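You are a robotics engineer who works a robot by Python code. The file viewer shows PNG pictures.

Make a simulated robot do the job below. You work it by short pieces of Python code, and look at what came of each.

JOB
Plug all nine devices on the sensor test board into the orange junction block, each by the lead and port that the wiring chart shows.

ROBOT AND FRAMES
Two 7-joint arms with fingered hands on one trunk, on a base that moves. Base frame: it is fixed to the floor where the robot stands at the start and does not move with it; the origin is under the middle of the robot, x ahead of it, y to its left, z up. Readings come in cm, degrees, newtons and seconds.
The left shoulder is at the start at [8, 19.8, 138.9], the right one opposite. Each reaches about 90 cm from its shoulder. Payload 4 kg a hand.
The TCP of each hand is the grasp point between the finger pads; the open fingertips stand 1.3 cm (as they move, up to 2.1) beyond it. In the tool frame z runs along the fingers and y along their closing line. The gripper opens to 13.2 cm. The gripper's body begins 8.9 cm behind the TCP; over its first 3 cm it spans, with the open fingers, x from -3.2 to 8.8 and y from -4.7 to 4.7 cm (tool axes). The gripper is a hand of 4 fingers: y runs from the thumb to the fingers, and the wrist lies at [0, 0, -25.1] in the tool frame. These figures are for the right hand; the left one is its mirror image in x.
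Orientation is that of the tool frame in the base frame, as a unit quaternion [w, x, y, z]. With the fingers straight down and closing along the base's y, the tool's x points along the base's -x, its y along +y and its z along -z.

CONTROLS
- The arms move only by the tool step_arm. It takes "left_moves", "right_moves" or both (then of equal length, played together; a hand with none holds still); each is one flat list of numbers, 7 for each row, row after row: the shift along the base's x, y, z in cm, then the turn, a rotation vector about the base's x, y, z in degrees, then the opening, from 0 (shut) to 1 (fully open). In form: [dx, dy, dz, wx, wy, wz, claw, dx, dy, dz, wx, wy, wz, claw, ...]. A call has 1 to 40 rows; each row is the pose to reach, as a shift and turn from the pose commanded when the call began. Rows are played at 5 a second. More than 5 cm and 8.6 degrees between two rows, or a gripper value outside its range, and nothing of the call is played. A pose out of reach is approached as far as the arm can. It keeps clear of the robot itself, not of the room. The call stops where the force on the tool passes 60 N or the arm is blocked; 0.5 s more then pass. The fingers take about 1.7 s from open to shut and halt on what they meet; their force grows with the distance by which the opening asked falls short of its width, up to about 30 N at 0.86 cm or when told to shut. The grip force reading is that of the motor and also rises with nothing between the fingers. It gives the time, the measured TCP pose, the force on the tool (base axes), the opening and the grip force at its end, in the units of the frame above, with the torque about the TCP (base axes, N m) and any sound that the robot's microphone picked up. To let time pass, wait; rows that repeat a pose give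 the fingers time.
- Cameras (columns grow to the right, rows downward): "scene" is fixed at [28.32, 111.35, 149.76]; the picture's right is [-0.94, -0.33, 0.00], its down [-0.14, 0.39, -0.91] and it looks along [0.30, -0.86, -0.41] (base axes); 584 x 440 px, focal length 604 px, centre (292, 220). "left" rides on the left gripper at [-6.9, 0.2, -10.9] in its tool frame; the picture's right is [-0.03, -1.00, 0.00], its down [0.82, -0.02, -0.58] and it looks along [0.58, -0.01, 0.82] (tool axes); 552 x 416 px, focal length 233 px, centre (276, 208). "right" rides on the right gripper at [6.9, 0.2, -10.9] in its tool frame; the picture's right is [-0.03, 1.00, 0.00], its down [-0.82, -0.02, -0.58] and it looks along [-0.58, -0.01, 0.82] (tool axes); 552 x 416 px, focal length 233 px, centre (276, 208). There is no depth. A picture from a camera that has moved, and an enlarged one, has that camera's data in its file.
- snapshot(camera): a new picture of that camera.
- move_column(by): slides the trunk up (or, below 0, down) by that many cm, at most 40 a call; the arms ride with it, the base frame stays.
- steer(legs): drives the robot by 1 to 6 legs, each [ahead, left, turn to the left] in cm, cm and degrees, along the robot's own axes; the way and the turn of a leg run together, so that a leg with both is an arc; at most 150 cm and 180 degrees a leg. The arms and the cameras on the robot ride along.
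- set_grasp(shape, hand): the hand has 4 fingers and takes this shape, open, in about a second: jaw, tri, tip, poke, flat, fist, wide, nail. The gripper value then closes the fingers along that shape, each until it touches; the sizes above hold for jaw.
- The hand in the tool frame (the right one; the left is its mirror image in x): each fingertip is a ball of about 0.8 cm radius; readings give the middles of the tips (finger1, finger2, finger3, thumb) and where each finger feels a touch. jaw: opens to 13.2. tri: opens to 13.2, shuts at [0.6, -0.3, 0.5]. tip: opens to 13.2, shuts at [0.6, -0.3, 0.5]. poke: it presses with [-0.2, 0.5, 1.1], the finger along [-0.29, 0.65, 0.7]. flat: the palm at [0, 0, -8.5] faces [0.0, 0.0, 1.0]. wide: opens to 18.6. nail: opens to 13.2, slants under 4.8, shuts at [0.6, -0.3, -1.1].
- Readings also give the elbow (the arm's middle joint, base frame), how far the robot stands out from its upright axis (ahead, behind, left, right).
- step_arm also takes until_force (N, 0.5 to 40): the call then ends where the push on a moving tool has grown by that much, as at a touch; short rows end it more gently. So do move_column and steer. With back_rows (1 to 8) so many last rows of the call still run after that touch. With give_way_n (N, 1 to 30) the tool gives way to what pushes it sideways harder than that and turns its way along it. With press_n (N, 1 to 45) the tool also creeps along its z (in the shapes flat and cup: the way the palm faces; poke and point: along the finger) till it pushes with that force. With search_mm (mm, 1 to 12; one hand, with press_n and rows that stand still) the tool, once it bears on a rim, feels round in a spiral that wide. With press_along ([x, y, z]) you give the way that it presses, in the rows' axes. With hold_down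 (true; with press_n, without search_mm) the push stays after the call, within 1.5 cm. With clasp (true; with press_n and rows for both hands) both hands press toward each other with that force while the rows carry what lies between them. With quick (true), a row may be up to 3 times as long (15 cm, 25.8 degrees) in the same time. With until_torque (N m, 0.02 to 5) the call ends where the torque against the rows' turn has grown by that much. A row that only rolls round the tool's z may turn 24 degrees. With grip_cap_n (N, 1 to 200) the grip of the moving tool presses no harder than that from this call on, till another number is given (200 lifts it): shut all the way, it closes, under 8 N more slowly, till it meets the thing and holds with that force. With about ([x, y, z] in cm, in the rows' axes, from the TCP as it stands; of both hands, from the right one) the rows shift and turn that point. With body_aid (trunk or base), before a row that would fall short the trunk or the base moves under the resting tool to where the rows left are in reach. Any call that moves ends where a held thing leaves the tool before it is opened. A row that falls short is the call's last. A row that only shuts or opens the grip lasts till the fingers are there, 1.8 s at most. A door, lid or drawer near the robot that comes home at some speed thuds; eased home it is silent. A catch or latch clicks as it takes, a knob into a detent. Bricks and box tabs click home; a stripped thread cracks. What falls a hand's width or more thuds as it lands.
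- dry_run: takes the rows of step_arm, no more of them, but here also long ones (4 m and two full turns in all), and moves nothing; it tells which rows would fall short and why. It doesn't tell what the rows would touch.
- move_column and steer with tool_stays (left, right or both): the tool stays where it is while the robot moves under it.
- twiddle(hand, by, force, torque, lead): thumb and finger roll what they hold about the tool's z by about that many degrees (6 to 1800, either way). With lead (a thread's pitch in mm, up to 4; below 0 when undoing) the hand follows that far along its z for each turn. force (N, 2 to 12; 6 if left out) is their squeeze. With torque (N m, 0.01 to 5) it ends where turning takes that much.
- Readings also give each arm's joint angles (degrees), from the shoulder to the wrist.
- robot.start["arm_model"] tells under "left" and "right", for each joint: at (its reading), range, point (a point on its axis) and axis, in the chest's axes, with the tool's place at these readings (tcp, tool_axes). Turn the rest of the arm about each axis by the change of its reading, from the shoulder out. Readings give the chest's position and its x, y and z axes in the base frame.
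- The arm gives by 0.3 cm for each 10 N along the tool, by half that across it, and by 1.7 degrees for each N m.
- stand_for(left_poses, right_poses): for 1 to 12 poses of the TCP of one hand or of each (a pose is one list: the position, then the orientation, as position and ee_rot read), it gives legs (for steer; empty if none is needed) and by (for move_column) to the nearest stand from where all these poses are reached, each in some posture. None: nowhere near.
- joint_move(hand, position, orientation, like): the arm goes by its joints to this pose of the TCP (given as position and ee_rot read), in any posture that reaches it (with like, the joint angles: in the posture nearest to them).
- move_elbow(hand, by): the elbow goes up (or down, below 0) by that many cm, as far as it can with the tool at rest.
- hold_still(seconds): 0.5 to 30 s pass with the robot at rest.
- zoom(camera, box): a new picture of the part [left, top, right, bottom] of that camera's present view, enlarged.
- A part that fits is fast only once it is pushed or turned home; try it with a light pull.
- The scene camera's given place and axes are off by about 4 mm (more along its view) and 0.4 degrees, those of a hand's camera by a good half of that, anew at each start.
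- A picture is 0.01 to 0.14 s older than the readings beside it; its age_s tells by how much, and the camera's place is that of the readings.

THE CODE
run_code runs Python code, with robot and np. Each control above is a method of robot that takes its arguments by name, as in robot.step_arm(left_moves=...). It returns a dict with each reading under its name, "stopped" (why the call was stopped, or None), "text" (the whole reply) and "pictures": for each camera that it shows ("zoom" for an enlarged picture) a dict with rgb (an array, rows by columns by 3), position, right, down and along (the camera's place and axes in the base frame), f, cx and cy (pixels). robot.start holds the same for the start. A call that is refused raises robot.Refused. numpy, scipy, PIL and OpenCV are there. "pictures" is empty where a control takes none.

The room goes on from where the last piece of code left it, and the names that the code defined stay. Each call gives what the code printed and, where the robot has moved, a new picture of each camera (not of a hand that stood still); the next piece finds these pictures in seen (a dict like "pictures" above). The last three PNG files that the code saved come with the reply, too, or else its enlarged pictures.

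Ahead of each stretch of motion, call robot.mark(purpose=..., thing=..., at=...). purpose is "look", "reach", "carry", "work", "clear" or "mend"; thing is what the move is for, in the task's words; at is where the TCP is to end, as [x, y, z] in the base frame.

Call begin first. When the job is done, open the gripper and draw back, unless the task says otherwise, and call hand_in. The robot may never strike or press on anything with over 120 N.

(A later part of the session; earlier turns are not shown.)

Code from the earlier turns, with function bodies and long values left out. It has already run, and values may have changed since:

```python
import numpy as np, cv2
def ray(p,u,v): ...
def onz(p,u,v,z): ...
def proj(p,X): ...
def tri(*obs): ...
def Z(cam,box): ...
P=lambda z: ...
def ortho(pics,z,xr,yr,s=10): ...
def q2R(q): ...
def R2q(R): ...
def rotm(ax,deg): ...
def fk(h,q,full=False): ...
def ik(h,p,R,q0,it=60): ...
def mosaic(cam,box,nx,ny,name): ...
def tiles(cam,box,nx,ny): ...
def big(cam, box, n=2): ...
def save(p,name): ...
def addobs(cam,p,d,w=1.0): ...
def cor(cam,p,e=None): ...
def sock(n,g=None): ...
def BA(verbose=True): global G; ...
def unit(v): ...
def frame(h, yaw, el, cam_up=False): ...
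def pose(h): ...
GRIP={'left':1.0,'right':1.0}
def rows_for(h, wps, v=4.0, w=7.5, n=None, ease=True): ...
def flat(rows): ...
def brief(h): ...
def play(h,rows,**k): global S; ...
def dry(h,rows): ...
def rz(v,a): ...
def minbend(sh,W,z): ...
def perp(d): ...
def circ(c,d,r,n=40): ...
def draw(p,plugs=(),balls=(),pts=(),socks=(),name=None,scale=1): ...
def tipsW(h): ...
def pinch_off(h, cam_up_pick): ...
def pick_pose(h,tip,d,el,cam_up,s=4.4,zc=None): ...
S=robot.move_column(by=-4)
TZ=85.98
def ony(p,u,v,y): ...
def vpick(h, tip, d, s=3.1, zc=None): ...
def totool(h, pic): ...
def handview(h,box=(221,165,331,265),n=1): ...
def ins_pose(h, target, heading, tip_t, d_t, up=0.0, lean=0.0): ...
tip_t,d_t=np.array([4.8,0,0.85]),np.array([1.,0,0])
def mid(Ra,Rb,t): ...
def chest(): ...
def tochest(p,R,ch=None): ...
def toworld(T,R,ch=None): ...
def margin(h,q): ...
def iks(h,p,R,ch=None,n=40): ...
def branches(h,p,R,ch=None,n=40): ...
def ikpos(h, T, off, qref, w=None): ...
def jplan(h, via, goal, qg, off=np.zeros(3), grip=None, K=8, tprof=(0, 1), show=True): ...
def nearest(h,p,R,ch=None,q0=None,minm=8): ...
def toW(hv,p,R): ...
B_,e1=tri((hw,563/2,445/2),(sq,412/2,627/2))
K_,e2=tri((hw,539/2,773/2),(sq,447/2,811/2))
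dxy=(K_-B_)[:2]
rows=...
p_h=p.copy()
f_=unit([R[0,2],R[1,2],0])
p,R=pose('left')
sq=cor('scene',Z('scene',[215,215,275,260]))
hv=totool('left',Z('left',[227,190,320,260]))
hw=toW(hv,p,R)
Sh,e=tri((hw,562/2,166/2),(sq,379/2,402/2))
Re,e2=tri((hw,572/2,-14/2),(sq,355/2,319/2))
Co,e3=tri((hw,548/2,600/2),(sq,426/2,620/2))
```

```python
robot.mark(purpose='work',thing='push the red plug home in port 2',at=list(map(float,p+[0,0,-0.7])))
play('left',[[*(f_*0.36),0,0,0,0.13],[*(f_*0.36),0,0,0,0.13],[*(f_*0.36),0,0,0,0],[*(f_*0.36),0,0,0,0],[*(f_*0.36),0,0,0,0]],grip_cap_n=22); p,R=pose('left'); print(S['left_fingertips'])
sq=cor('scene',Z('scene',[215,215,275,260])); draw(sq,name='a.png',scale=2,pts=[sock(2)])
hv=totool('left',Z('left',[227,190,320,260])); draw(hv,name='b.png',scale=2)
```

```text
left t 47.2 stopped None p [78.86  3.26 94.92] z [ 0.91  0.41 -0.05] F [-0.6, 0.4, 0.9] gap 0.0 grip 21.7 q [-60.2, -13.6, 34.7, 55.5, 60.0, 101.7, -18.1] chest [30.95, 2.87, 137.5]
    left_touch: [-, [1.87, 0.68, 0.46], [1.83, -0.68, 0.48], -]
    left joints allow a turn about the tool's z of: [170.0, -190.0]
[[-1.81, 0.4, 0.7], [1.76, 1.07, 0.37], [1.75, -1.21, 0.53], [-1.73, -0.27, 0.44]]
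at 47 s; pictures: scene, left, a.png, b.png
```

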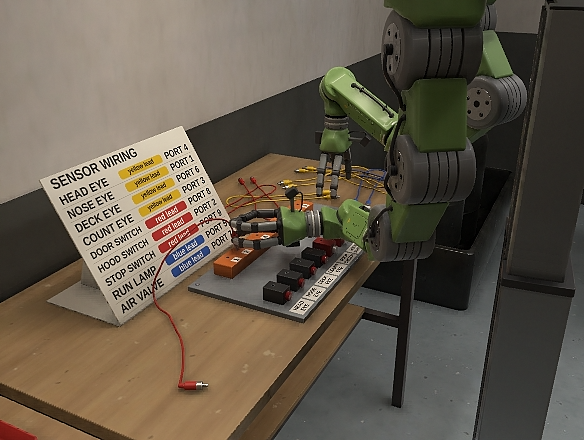

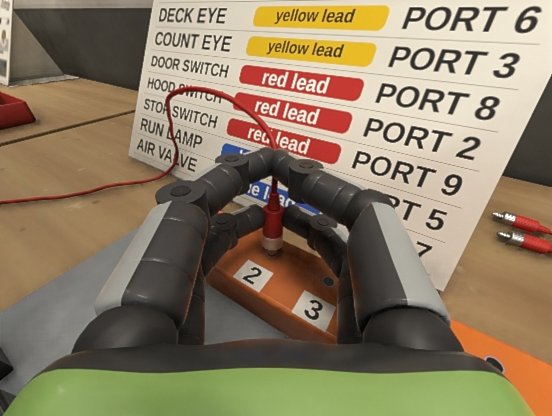

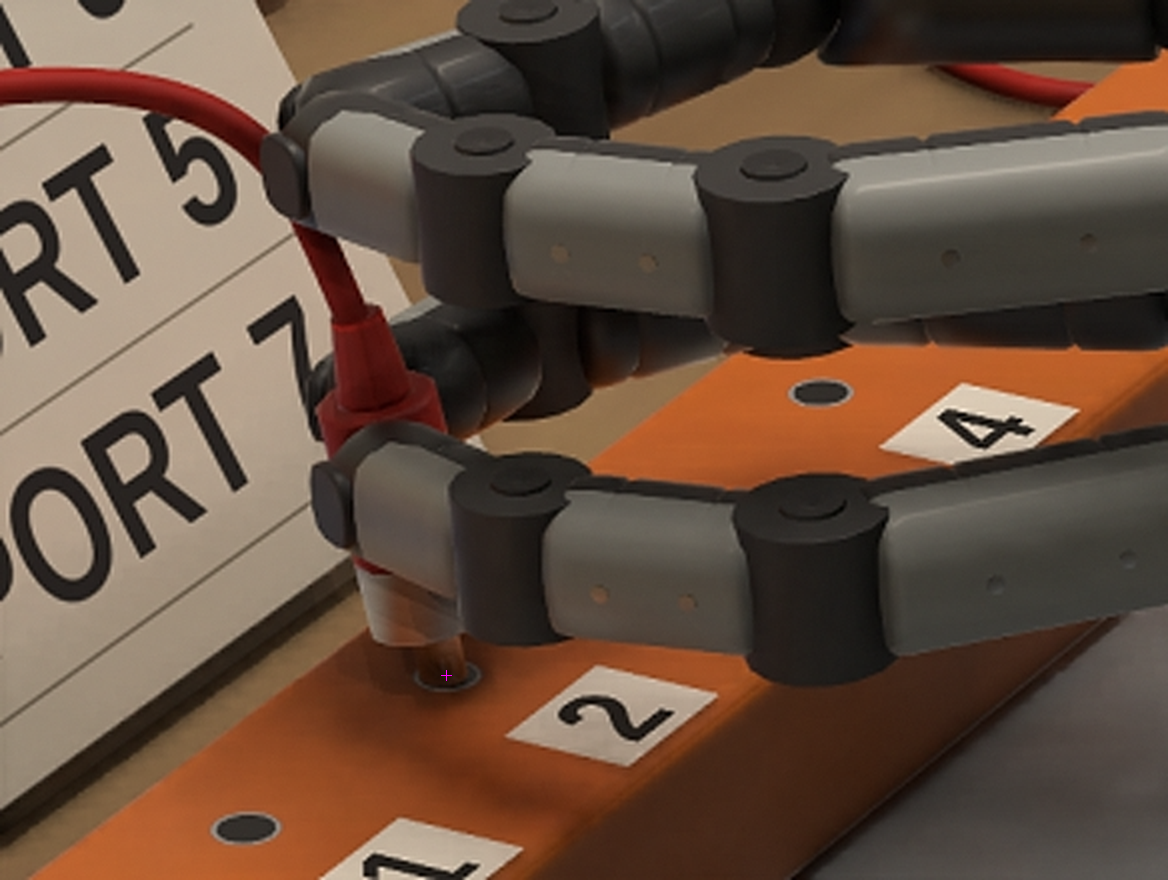

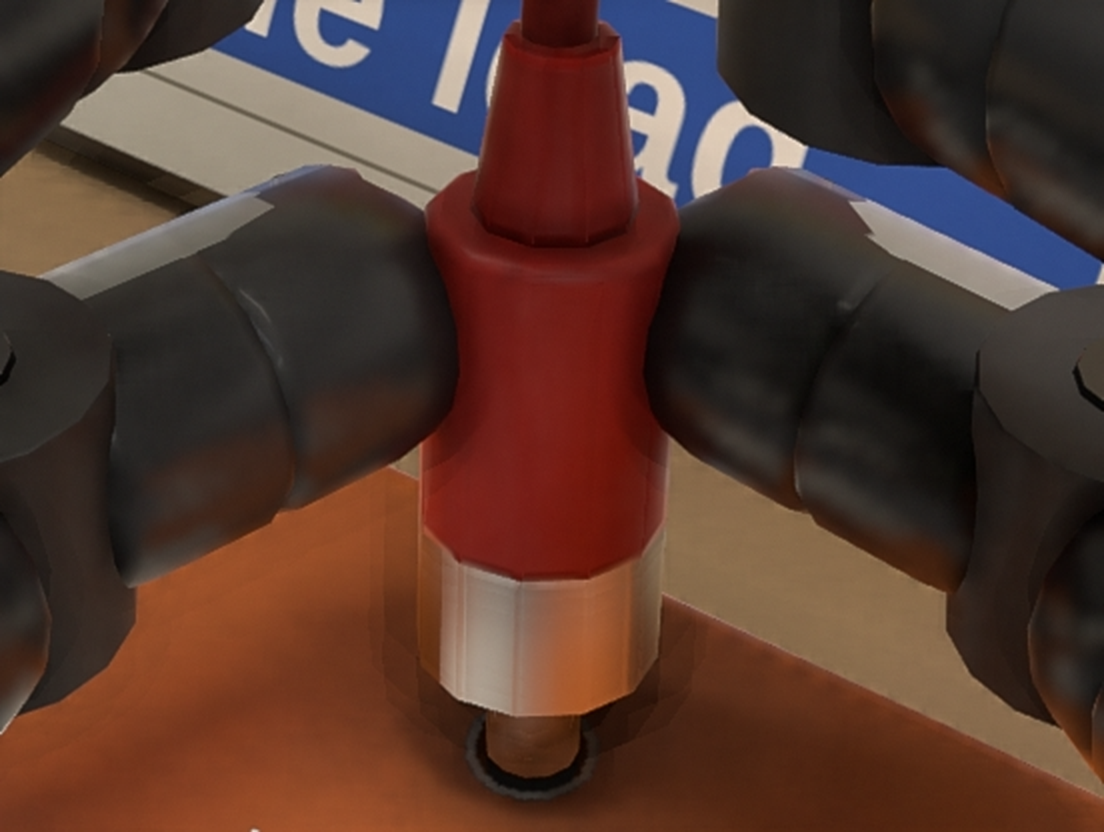

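```python
p_h=p.copy()
rows=[[*(-f_*0.25+[0,0,-0.05]),0,0,0,0],[*(-f_*0.45+[0,0,-0.15]),0,0,0,0]]+[[*(-f_*0.5+[0,0,-z]),0,0,0,0] for z in np.arange(0.3,1.3,0.15)]
play('left',rows,until_force=15); p,R=pose('left'); print(p-p_h,S['left_wrist_torque'],S['left_fingertips'])
sq=cor('scene',Z('scene',[215,215,275,260])); draw(sq,name='a.png',scale=2,pts=[sock(2)])
hv=totool('left',Z('left',[227,190,320,260])); draw(hv,name='b.png',scale=2)
```

```text
left t 49.4 stopped None p [78.33  2.96 94.17] z [ 0.91  0.42 -0.04] F [1.5, 1.3, 9.3] gap 0.0 grip 21.7 q [-61.0, -12.3, 33.3, 53.9, 59.0, 102.8, -16.7] chest [30.83, 2.86, 137.46]
    left_touch: [-, [1.84, 0.68, 0.46], [1.76, -0.72, 0.67], -]
    left joints allow a turn about the tool's z of: [170.0, -190.0]
    heard: snap
[-0.53 -0.3  -0.75] [0.1, -0.12, 0.02] [[-1.81, 0.4, 0.7], [1.85, 1.17, 0.46], [1.75, -1.21, 0.53], [-1.73, -0.27, 0.44]]
at 49 s; pictures: scene, left, a.png, b.png
```

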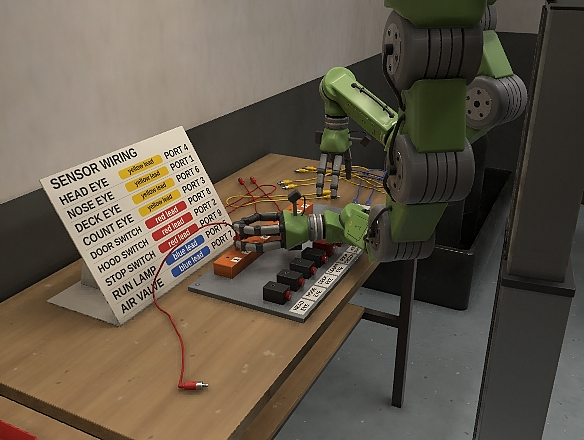

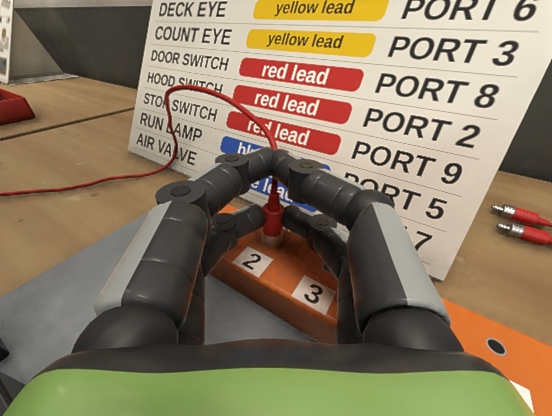

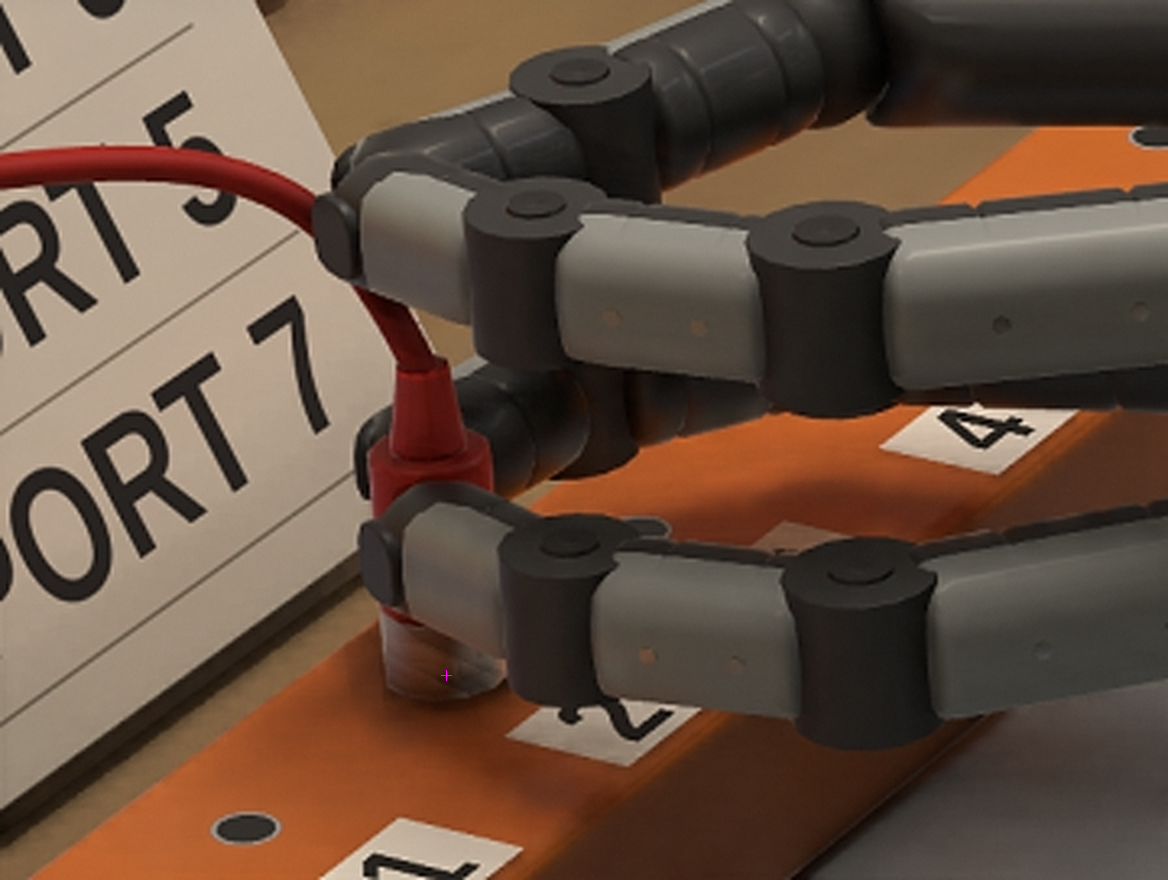

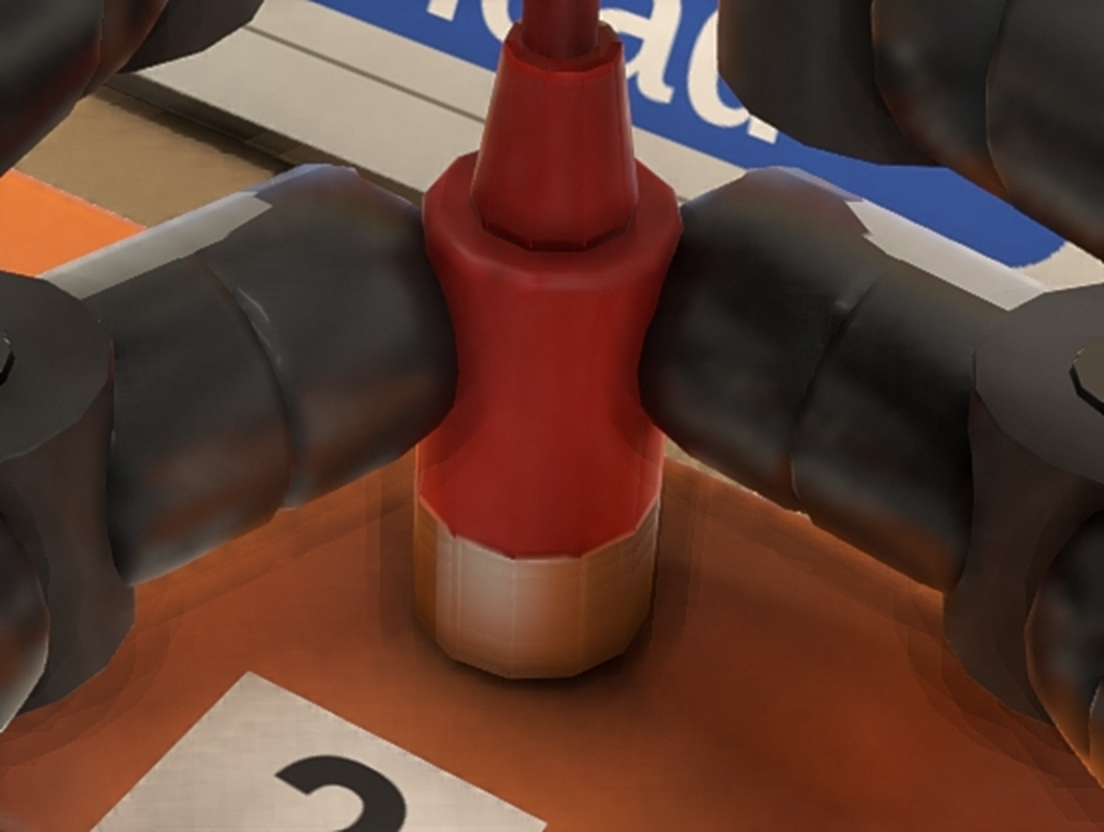

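```python
addobs('left',big('left',[232,210,312,270],1),{}) 
sq=cor('scene',Z('scene',[160,355,230,408])); draw(sq,name='a.png',scale=2)
print(onz(cor('scene',seen['scene']),209,386,TZ+.69),onz(cor('scene',seen['scene']),180,385,TZ+.69))
```

```text
[66.12 42.5  86.67] [70.56 43.82 86.67]
at 49 s; pictures: a.png
```

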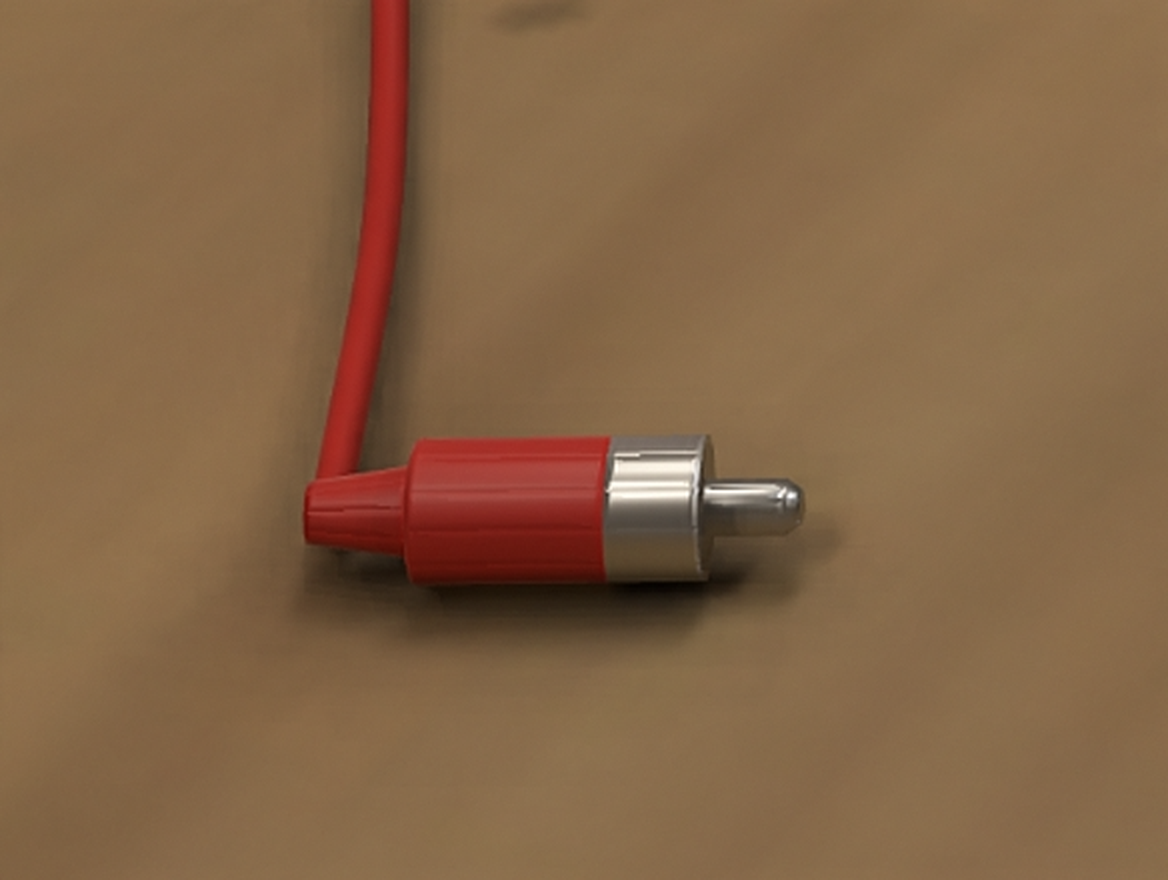

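```python
PROF=[(0,0.0),(0.27,0.27),(1.0,0.27),(1.0,0.7),(1.95,0.7),(3.82,0.7),(3.82,0.42),(4.78,0.3)]
PZ=TZ+0.69
def plug_from(pic,tipuv,rearuv,sc=2,z=None):
    z=PZ if z is None else z
    t=onz(pic,tipuv[0]/sc,tipuv[1]/sc,z); r_=onz(pic,rearuv[0]/sc,rearuv[1]/sc,z); d=unit(t-r_)
    print('len %.2f'%np.linalg.norm(t-r_),'tip',(t+r_)/2+d*2.39,'heading %.1f'%np.degrees(np.arctan2(d[1],d[0])))
    return (t+r_)/2+d*2.39,d
def vpick(h,tip,d,s=3.0,el=92):
    R=frame(h,np.degrees(np.arctan2(d[1],d[0])),el,False)
    c_=tip-unit([d[0],d[1],0])*s; c_[2]=TZ+0.93
    return c_-R@pinch_off(h,True),R
def relwps(h,back=3.0,up=1.5,g=0.2):
    p,R=pose(h); f=unit([R[0,2],R[1,2],0])
    return [(p+[0,0,0.2],R,g),(p-f*back+[0,0,up],R,g)]
def with_start(h,p,R,fn):
    # plan as if the hand stood at (p,R)
    keep=(S[h+'_position'],S[h+'_ee_rot']); S[h+'_position']=list(p); S[h+'_ee_rot']=R2q(R)
    try: return fn()
    finally: S[h+'_position'],S[h+'_ee_rot']=keep
def join(h,pre,wps,**k):
    # opening rows first, then the smooth path
    rows=rows_for(h,pre[1:]+wps,**k); g=pre[0][2]
    rows[:3,6]=g
    return np.vstack([[[0,0,0.15,0,0,0,g]],rows])
tipB,dB=plug_from(sq,(806,507),(306,513))
pg,Rg=vpick('left',tipB,dB)
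qg=nearest('left',pg+[0,0,2.5],Rg,q0=np.array([22.3,-27.8,71,58.9,133.9,128.2,-136])); print(qg)
pre=relwps('left')
GR=GRIP['left'];GRIP['left']=0.2
wps=with_start('left',pre[-1][0],pre[-1][1],lambda:jplan('left',[[70,6,101],[67,25,100],[68.5,40,94]],(pg+[0,0,2.5],Rg),qg,off=np.array([1.8,0,0.5]),grip=0.15))
rows=join('left',pre,wps,v=3.8,w=7.5); GRIP['left']=GR
r=dry('left',rows)
```

```text
len 4.76 tip [66.26 42.42 86.67] heading -159.3
[  34.13  -25.36   69.33   57.16  137.66  123.19 -146.  ]
0.12 [71.79  3.86 99.45] z [ 0.94  0.28 -0.2 ] x [-0.18 -0.12 -0.98] wrist [ 48.12  -3.2  106.4 ] elb [ 37.63  25.57 108.85] [-70 -38  52  79  68 106 -33]
0.25 [ 69.43   7.43 100.98] z [ 0.88  0.28 -0.38] x [-0.39 -0.04 -0.92] wrist [ 47.59   0.42 112.5 ] elb [ 36.19  28.93 111.45] [-68 -53  63  88  78 109 -49]
0.38 [ 67.97  13.95 100.75] z [ 0.75  0.35 -0.56] x [-0.59 -0.01 -0.8 ] wrist [ 49.82   4.92 116.49] elb [ 33.62  30.78 113.27] [-58 -62  68  97  88 112 -65]
0.50 [ 67.11  21.71 100.28] z [ 0.56  0.44 -0.7 ] x [-0.73 -0.13 -0.67] wrist [ 54.05  10.7  119.43] elb [ 30.46  29.15 112.99] [-38 -62  65 106  98 115 -81]
0.62 [67.13 28.57 99.35] z [ 0.34  0.47 -0.82] x [-0.82 -0.29 -0.5 ] wrist [ 60.02  17.11 121.18] elb [ 31.32  24.67 114.02] [-15 -62  75  98 108 117 -98]
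0.75 [67.84 35.31 96.85] z [ 0.12  0.39 -0.91] x [-0.86 -0.41 -0.29] wrist [ 66.36  26.14 120.77] elb [ 36.39  22.45 115.24] [   7  -55   86   77  118  119 -114]
0.88 [68.56 40.42 93.64] z [ 0.05  0.22 -0.97] x [-0.89 -0.44 -0.15] wrist [ 68.85  35.56 118.84] elb [ 40.93  23.69 114.02] [  23  -41   80   67  128  121 -130]
19 rows: every row is in reach
left fingertips at the last pose, as now bent (base frame): [[72.3, 45.1, 88.9], [68.6, 44.6, 89.0], [69.5, 42.4, 89.0], [72.5, 44.5, 89.1]]
at 49 s; pictures: scene
```

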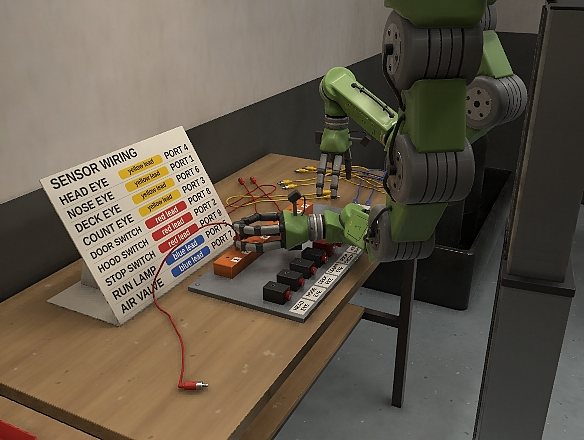

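```python
def release(h,thing,back=3.0,up=1.5,g=0.19):
    p,R=pose(h); f=unit([R[0,2],R[1,2],0])
    robot.mark(purpose='clear',thing=thing,at=list(map(float,p-f*back+[0,0,up])))
    play(h,[[0,0,0.15,0,0,0,g],[*(-f*back*0.2+[0,0,0.3]),0,0,0,g],[*(-f*back*0.6+[0,0,up*0.55]),0,0,0,g],[*(-f*back+[0,0,up]),0,0,0,g]])
release('left','red plug in port 2')
save(big('left',[196,150,356,270],1),'b.png')
robot.mark(purpose='reach',thing='red lead, second plug',at=list(map(float,pg)))
wps=jplan('left',[[70,6,101],[67,25,100],[68.5,40,94]],(pg+[0,0,2.5],Rg),qg,off=np.array([1.8,0,0.5]),grip=0.15,show=False)
play('left',rows_for('left',wps,v=3.8,w=7.5))
p,R=pose('left'); hv=totool('left',Z('left',[226,155,326,230])); hw=toW(hv,p,R); draw(hw,plugs=[(tipB,dB)],name='a.png',scale=2)
```

```text
left t 50.6 stopped None p [75.59  1.72 95.37] z [ 0.91  0.41 -0.05] F [-0.5, 0.1, 0.2] gap 2.53 grip 0.0 q [-66.2, -14.5, 35.7, 55.9, 57.5, 109.7, -22.3] chest [30.86, 2.83, 137.45]
    left joints allow a turn about the tool's z of: [160.0, -200.0]
left t 54.0 stopped stopped in row 14 (left hand): the arm was blocked (arm near the robot's body); the commanded pose is now the measured one p [68.85 32.56 99.22] z [ 0.2   0.43 -0.88] F [-0.1, 0.6, -0.2] gap 1.96 grip 2.2 q [-2.3, -47.7, 65.7, 100.1, 104.5, 132.0, -119.2] chest [30.8, 2.87, 136.12]
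    left joints allow a turn about the tool's z of: [60.0, -320.0]
    stops so far: 1
    stopped in row 14 (left hand): the arm was blocked (arm near the robot's body); the commanded pose is now the measured one
at 54 s; pictures: scene, left, b.png, a.png
```

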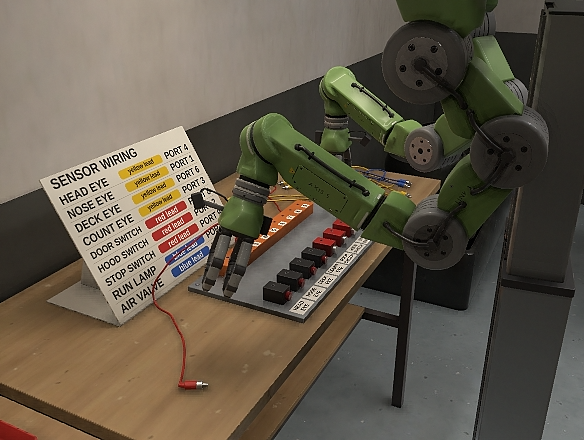

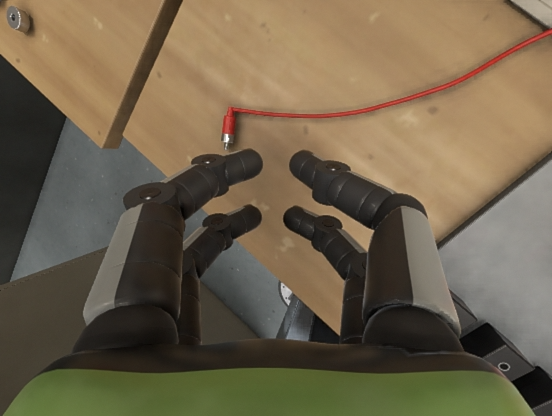

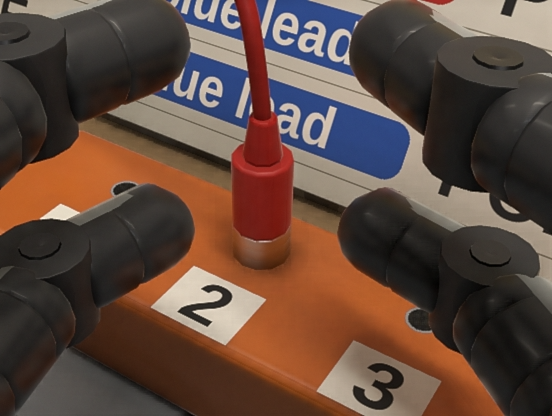

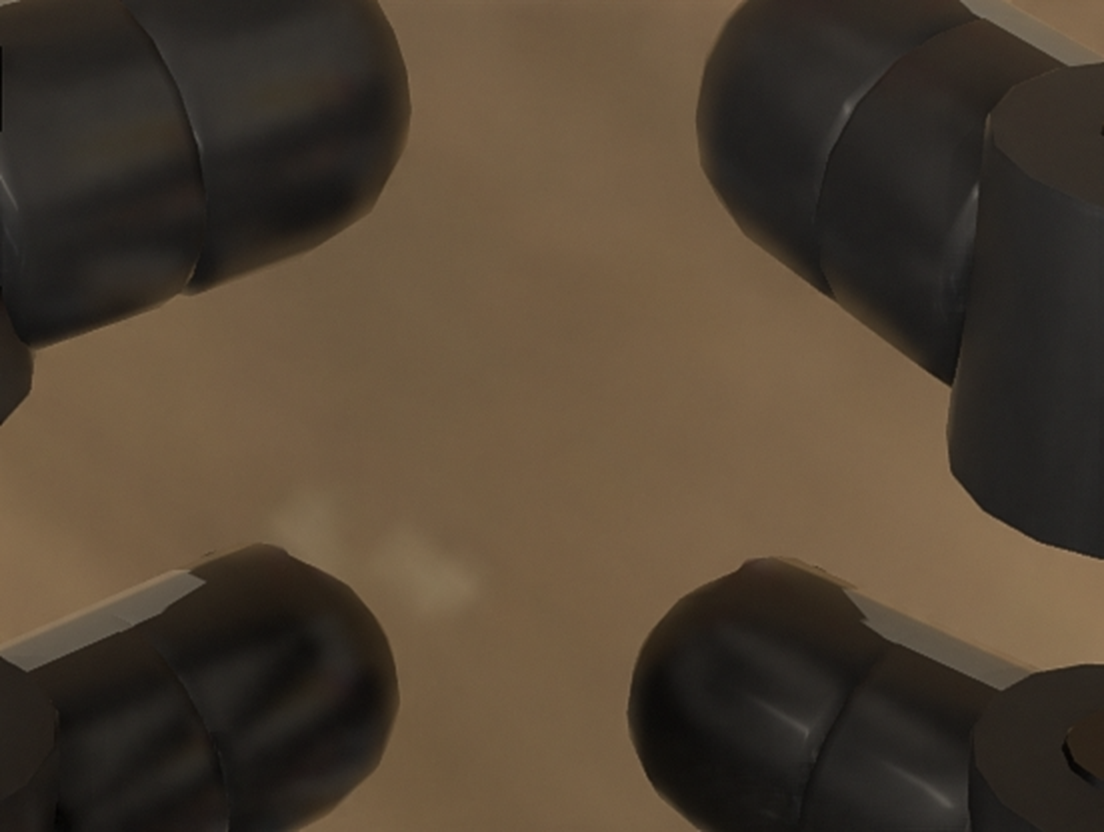

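```python
rows=rows_for('left',[(pg+[0,0,2.5],Rg,0.15)],v=3.0,w=6.5); r=dry('left',rows)
play('left',rows)
p,R=pose('left'); hv=totool('left',Z('left',[226,155,326,230])); hw=toW(hv,p,R); draw(hw,plugs=[(tipB,dB)],name='a.png',scale=2)
```

```text
7 rows: every row is in reach
left fingertips at the last pose, as now bent (base frame): [[72.0, 45.8, 89.5], [68.5, 44.7, 89.4], [69.6, 42.0, 89.4], [73.0, 43.1, 89.5]]
left t 55.3 stopped stopped in row 3 (left hand): the arm was blocked (arm near the robot's body); the commanded pose is now the measured one p [68.89 33.61 98.36] z [ 0.19  0.4  -0.9 ] F [1.2, -0.5, 0.8] gap 2.08 grip 0.0 q [2.0, -45.0, 64.0, 100.8, 106.4, 133.8, -124.7] chest [30.86, 2.86, 135.42]
    left joints allow a turn about the tool's z of: [60.0, -320.0]
    stops so far: 2
    stopped in row 3 (left hand): the arm was blocked (arm near the robot's body); the commanded pose is now the measured one
at 55 s; pictures: scene, left, a.png
```

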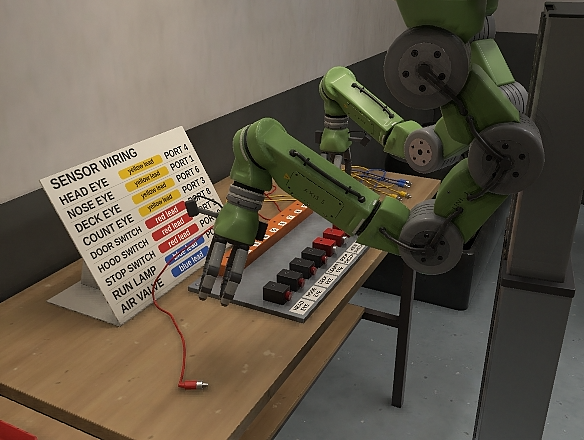

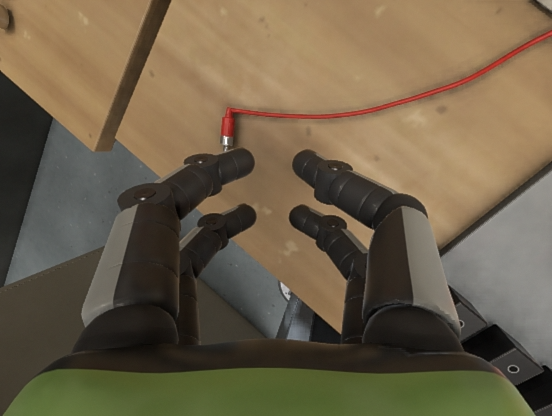

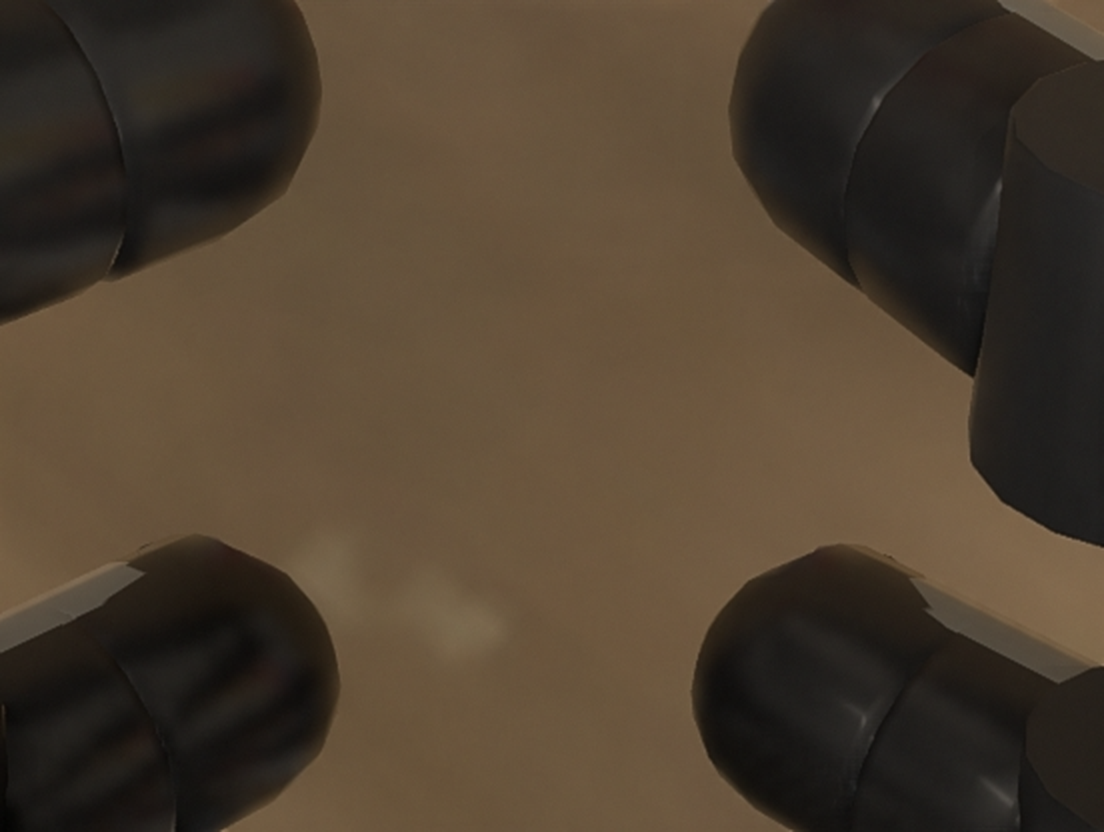

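```python
S=robot.steer(legs=[[-10,0,0]],tool_stays='left'); brief('left'); print(S['right_position'])
rows=rows_for('left',[(pg+[0,0,2.5],Rg,0.15)],v=3.0,w=6.5); r=dry('left',rows)
if 'every row' in r['text']: play('left',rows)
p,R=pose('left'); hv=totool('left',Z('left',[226,155,326,230])); hw=toW(hv,p,R); draw(hw,plugs=[(tipB,dB)],name='a.png',scale=2)
```

```text
left t 57.9 stopped None p [68.72 33.6  98.29] z [ 0.19  0.4  -0.9 ] F [0.3, -0.7, 0.6] gap 2.08 grip 0.1 q [1.5, -23.0, 62.3, 79.6, 107.1, 132.8, -123.2] chest [20.74, 2.93, 135.62]
    stops so far: 2
[57.09, -32.23, 95.01]
7 rows: every row is in reach
left fingertips at the last pose, as now bent (base frame): [[71.9, 46.4, 89.5], [68.5, 45.1, 89.4], [69.8, 41.7, 89.4], [73.2, 43.0, 89.5]]
left t 60.1 stopped None p [70.92 43.98 89.81] z [ 0.03  0.01 -1.  ] F [0.2, 0.2, -1.3] gap 2.08 grip 0.1 q [27.0, 1.7, 48.9, 54.2, 133.9, 129.0, -142.3] chest [20.89, 2.97, 135.5]
    left joints allow a turn about the tool's z of: [30.0, -320.0]
    stops so far: 2
at 60 s; pictures: scene, right, left, a.png
```

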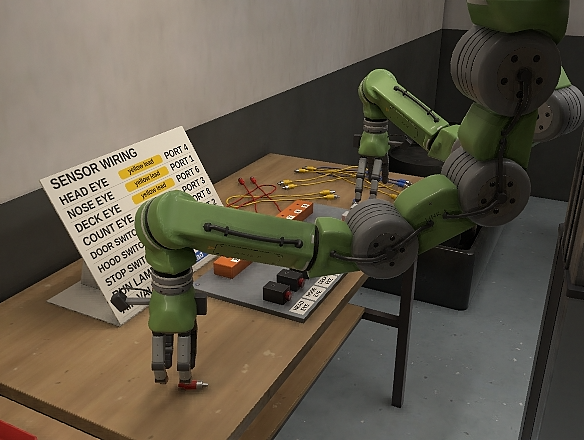

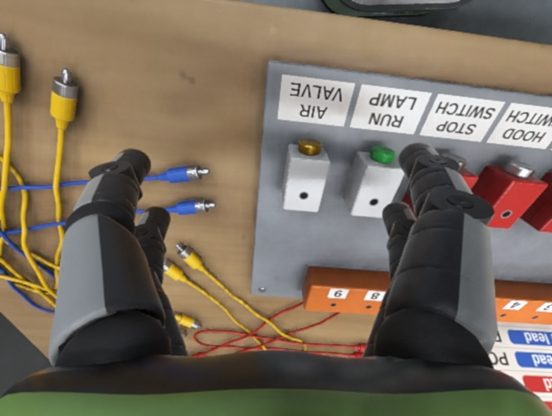

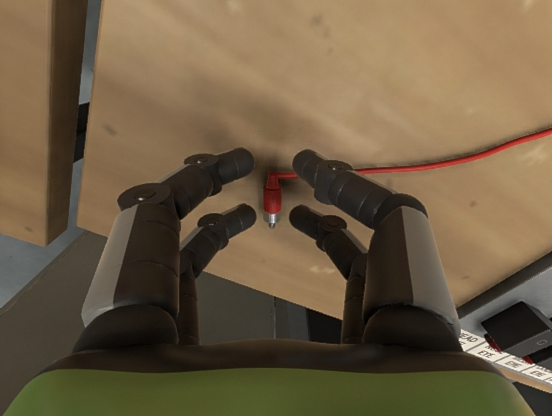

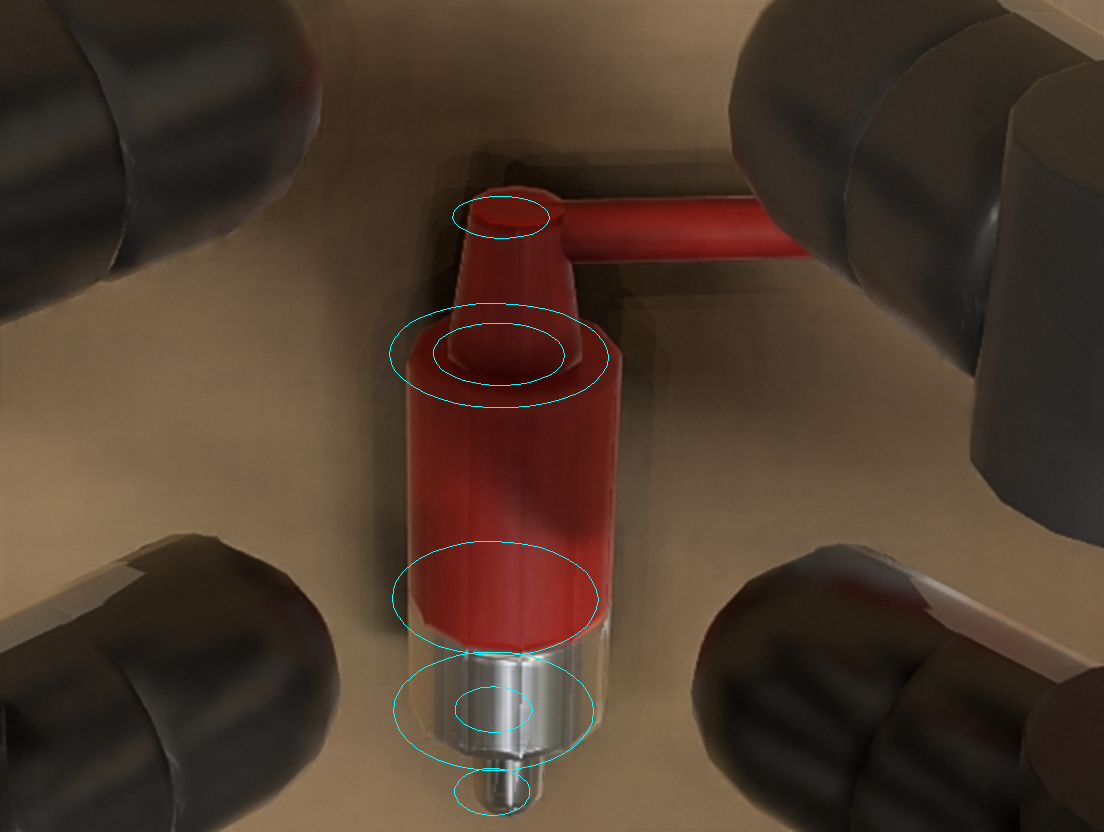

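```python
def plug_ball(pic,balluv,rearuv,sc=2,z=None):
    z=PZ if z is None else z
    t=onz(pic,balluv[0]/sc,balluv[1]/sc,z); r_=onz(pic,rearuv[0]/sc,rearuv[1]/sc,z); d=unit(t-r_)
    tip=(t+r_)/2+d*(4.51/2+0.27)
    print('len %.2f'%(np.linalg.norm(t-r_)+.27),'tip',tip,'heading %.1f'%np.degrees(np.arctan2(d[1],d[0])))
    return tip,d
tipB,dB=plug_ball(hw,(508,783),(518,207))
pg,Rg=vpick('left',tipB,dB)
play('left',rows_for('left',[(pg+[0,0,1.4],Rg,0.15),(pg+[0,0,0.3],Rg,0.15)],v=0.9,ease=False))
play('left',[[0,0,0,0,0,0,0.15]]*3,press_n=4); print(pose('left')[0]-pg)
play('left',[[0,0,0,0,0,0,0.0]]*7,press_n=4,grip_cap_n=7); print(pose('left')[0]-pg,S['left_fingertips'])
hv=totool('left',Z('left',[226,172,326,247])); draw(hv,plugs=[(tip_t,d_t)],name='a.png',scale=2)
play('left',[[0,0,0,0,0,0,0.0]]*4,press_n=14); print(pose('left')[0]-pg,S['left_fingertips'])
hv=totool('left',Z('left',[226,172,326,247])); draw(hv,plugs=[(tip_t,d_t)],name='b.png',scale=2)
```

```text
len 4.77 tip [66.37 42.35 86.67] heading -159.2
left t 61.1 stopped None p [70.71 43.89 87.86] z [ 0.03  0.01 -1.  ] F [-0.4, -0.6, -1.1] gap 2.08 grip 0.0 q [27.0, 2.2, 45.8, 54.3, 136.4, 125.0, -140.3] chest [20.89, 2.97, 135.5]
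    left joints allow a turn about the tool's z of: [30.0, -320.0]
    stops so far: 2
left t 62.2 stopped None p [70.83 44.05 87.51] z [ 0.03  0.01 -1.  ] F [-0.4, 0.3, 2.2] gap 2.09 grip 0.1 q [27.0, 2.7, 44.9, 54.0, 137.0, 124.0, -139.6] chest [20.87, 2.85, 135.5]
    left_touch: [-, [2.27, 1.7, 1.42], [2.29, -1.65, 1.41], -]
    left joints allow a turn about the tool's z of: [40.0, -320.0]
    stops so far: 2
[-0.01  0.01  0.04]
left t 64.6 stopped None p [70.83 44.08 87.47] z [ 0.03  0.01 -1.  ] F [-0.4, 0.7, 3.4] gap 0.29 grip 7.4 q [27.0, 2.9, 44.8, 53.9, 137.0, 123.9, -139.6] chest [20.86, 2.85, 135.5]
    left_touch: [-, [2.0, 0.8, 0.93], [1.85, -0.71, 0.63], -]
    left joints allow a turn about the tool's z of: [40.0, -320.0]
    stops so far: 2
[-0.01  0.04 -0.  ] [[-1.82, 0.53, 0.52], [1.73, 1.17, 0.54], [1.89, -1.2, 0.52], [-1.79, -0.72, 0.47]]
left t 65.7 stopped None p [70.88 43.93 87.51] z [ 0.03  0.01 -1.  ] F [-2.6, -0.2, 13.4] gap 0.36 grip 6.7 q [27.0, 3.5, 44.2, 53.4, 137.1, 123.6, -139.4] chest [20.73, 2.89, 135.52]
    left_touch: [-, [2.11, 0.94, 1.03], [1.96, -0.88, 0.8], -]
    left joints allow a turn about the tool's z of: [40.0, -310.0]
    stops so far: 2
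[ 0.04 -0.11  0.04] [[-1.82, 0.53, 0.52], [1.79, 1.15, 0.38], [1.78, -1.32, 0.36], [-1.79, -0.72, 0.47]]
at 66 s; pictures: scene, left, a.png, b.png
```

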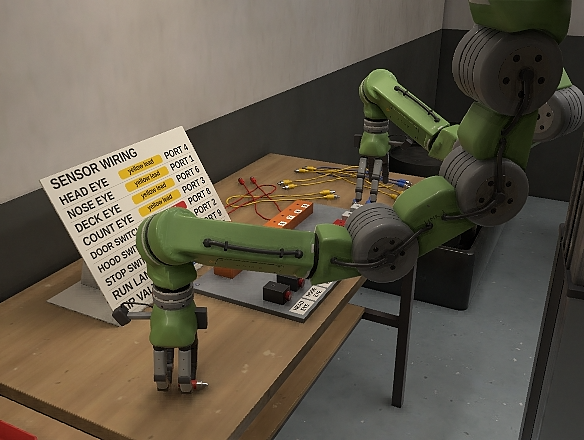

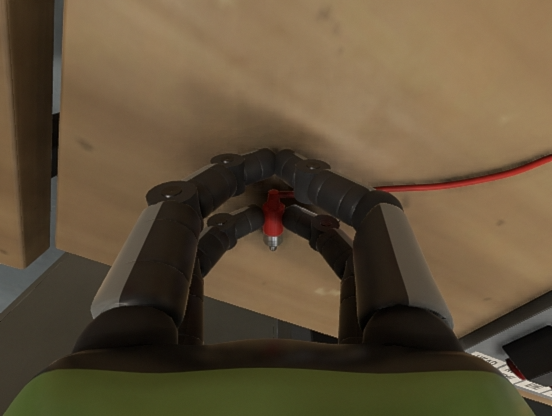

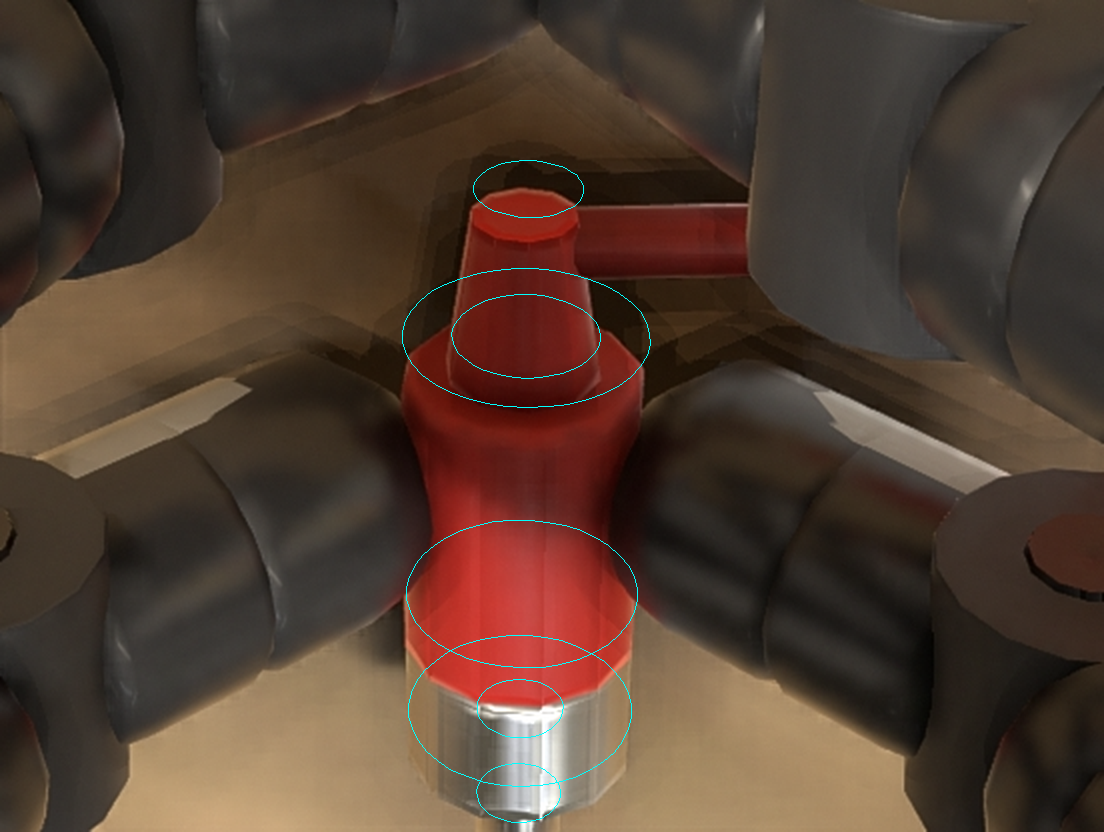

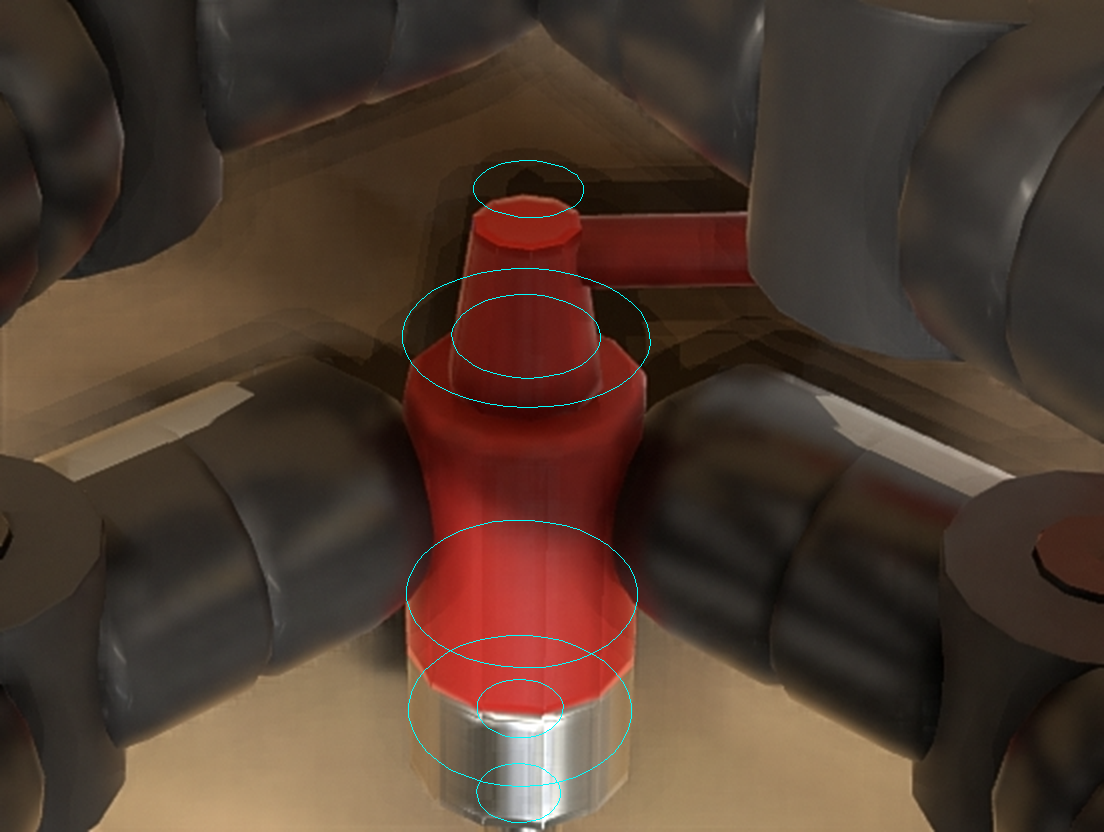

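```python
robot.mark(purpose='carry',thing='red lead, second plug to HOOD SWITCH',at=list(map(float,sock('HOOD')+[0,0,5])))
play('left',[[0,0,0.8*i,0,0,0,0.0] for i in range(1,5)])
hv=totool('left',Z('left',[226,180,326,255])); 
tip_t,d_t=np.array([4.85,0.02,0.72]),unit([1,0,-0.035])
draw(hv,plugs=[(tip_t,d_t)],name='a.png',scale=2)
for hd in (-35,-20,-7):
    ph,Rh=ins_pose('left',sock('HOOD'),hd,tip_t,d_t,up=1.5,lean=4)
    print(hd,[np.round(q).astype(int).tolist() for q in branches('left',ph,Rh)])
ph,Rh=ins_pose('left',sock('HOOD'),-10,tip_t,d_t,up=1.5,lean=4)
qg=nearest('left',ph,Rh,q0=np.array([-70,-20,30,70,70,80,-20])); print(qg)
wps=jplan('left',[[71,30,96],[71,10,98],[68,-6,98]],(ph,Rh),qg,off=np.array([1.8,0,0.85]))
rows=rows_for('left',wps,v=3.5,w=7); r=dry('left',rows)
```

```text
left t 67.0 stopped None p [70.92 43.89 89.9 ] z [ 0.03  0.01 -1.  ] F [-0.3, 0.2, -0.5] gap 0.33 grip 6.8 q [27.0, 1.8, 48.8, 54.1, 134.1, 128.7, -142.6] chest [20.92, 3.03, 135.48]
    left_touch: [-, [1.84, 0.73, 0.53], [1.79, -0.71, 0.54], -]
    left joints allow a turn about the tool's z of: [30.0, -320.0]
    stops so far: 2
-35 [[-60, -25, 18, 93, 79, 29, -2], [-60, -49, 68, 53, -110, -33, -139]]
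-20 [[-71, -21, 24, 83, 73, 60, -12], [-71, -39, 67, 47, -84, -61, -145]]
-7 [[-76, -26, 61, 40, -70, -82, -141], [-76, -21, 45, 57, 65, 82, -15]]
[-75.5  -18.84  34.44  68.09  67.53  77.29 -15.86]
0.12 [70.45 36.83 93.38] z [ 0.17  0.24 -0.96] x [-0.91 -0.33 -0.25] wrist [ 67.62  31.18 118.61] elb [ 38.63  25.   110.51] [  12  -16   63   65  126  123 -127]
0.25 [71.   29.86 96.03] z [ 0.33  0.38 -0.86] x [-0.86 -0.26 -0.44] wrist [ 63.99  20.5  119.26] elb [ 34.79  22.47 109.86] [  -4  -26   66   75  117  117 -111]
0.38 [71.   22.14 97.2 ] z [ 0.5   0.43 -0.75] x [-0.78 -0.15 -0.61] wrist [ 59.34  11.26 117.75] elb [ 31.82  21.69 108.9 ] [-21 -31  64  81 109 110 -95]
0.50 [71.   14.02 97.9 ] z [ 0.68  0.4  -0.61] x [-0.65 -0.05 -0.76] wrist [ 54.46   3.7  115.12] elb [ 30.5   21.52 107.84] [-37 -31  58  83 101 104 -79]
0.62 [70.78  6.08 98.  ] z [ 0.83  0.32 -0.46] x [-0.49  0.02 -0.87] wrist [ 50.14  -2.28 111.45] elb [ 30.43  20.82 106.78] [-50 -27  52  81  92  97 -63]
0.75 [69.29 -1.82 98.  ] z [ 0.94  0.19 -0.3 ] x [-0.31  0.04 -0.95] wrist [ 45.56  -6.75 107.43] elb [ 30.36  19.92 105.89] [-60 -23  45  77  84  90 -48]
0.88 [66.89 -8.22 97.64] z [ 0.99  0.03 -0.15] x [-0.15  0.02 -0.99] wrist [ 41.49  -9.03 103.19] elb [ 30.06  19.43 105.17] [-68 -19  40  72  76  84 -32]
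20 rows: every row is in reach
left fingertips at the last pose, as now bent (base frame): [[62.1, -12.4, 98.4], [62.1, -11.7, 94.8], [61.6, -14.2, 94.8], [61.9, -13.6, 98.4]]
at 67 s; pictures: scene, left, a.png
```

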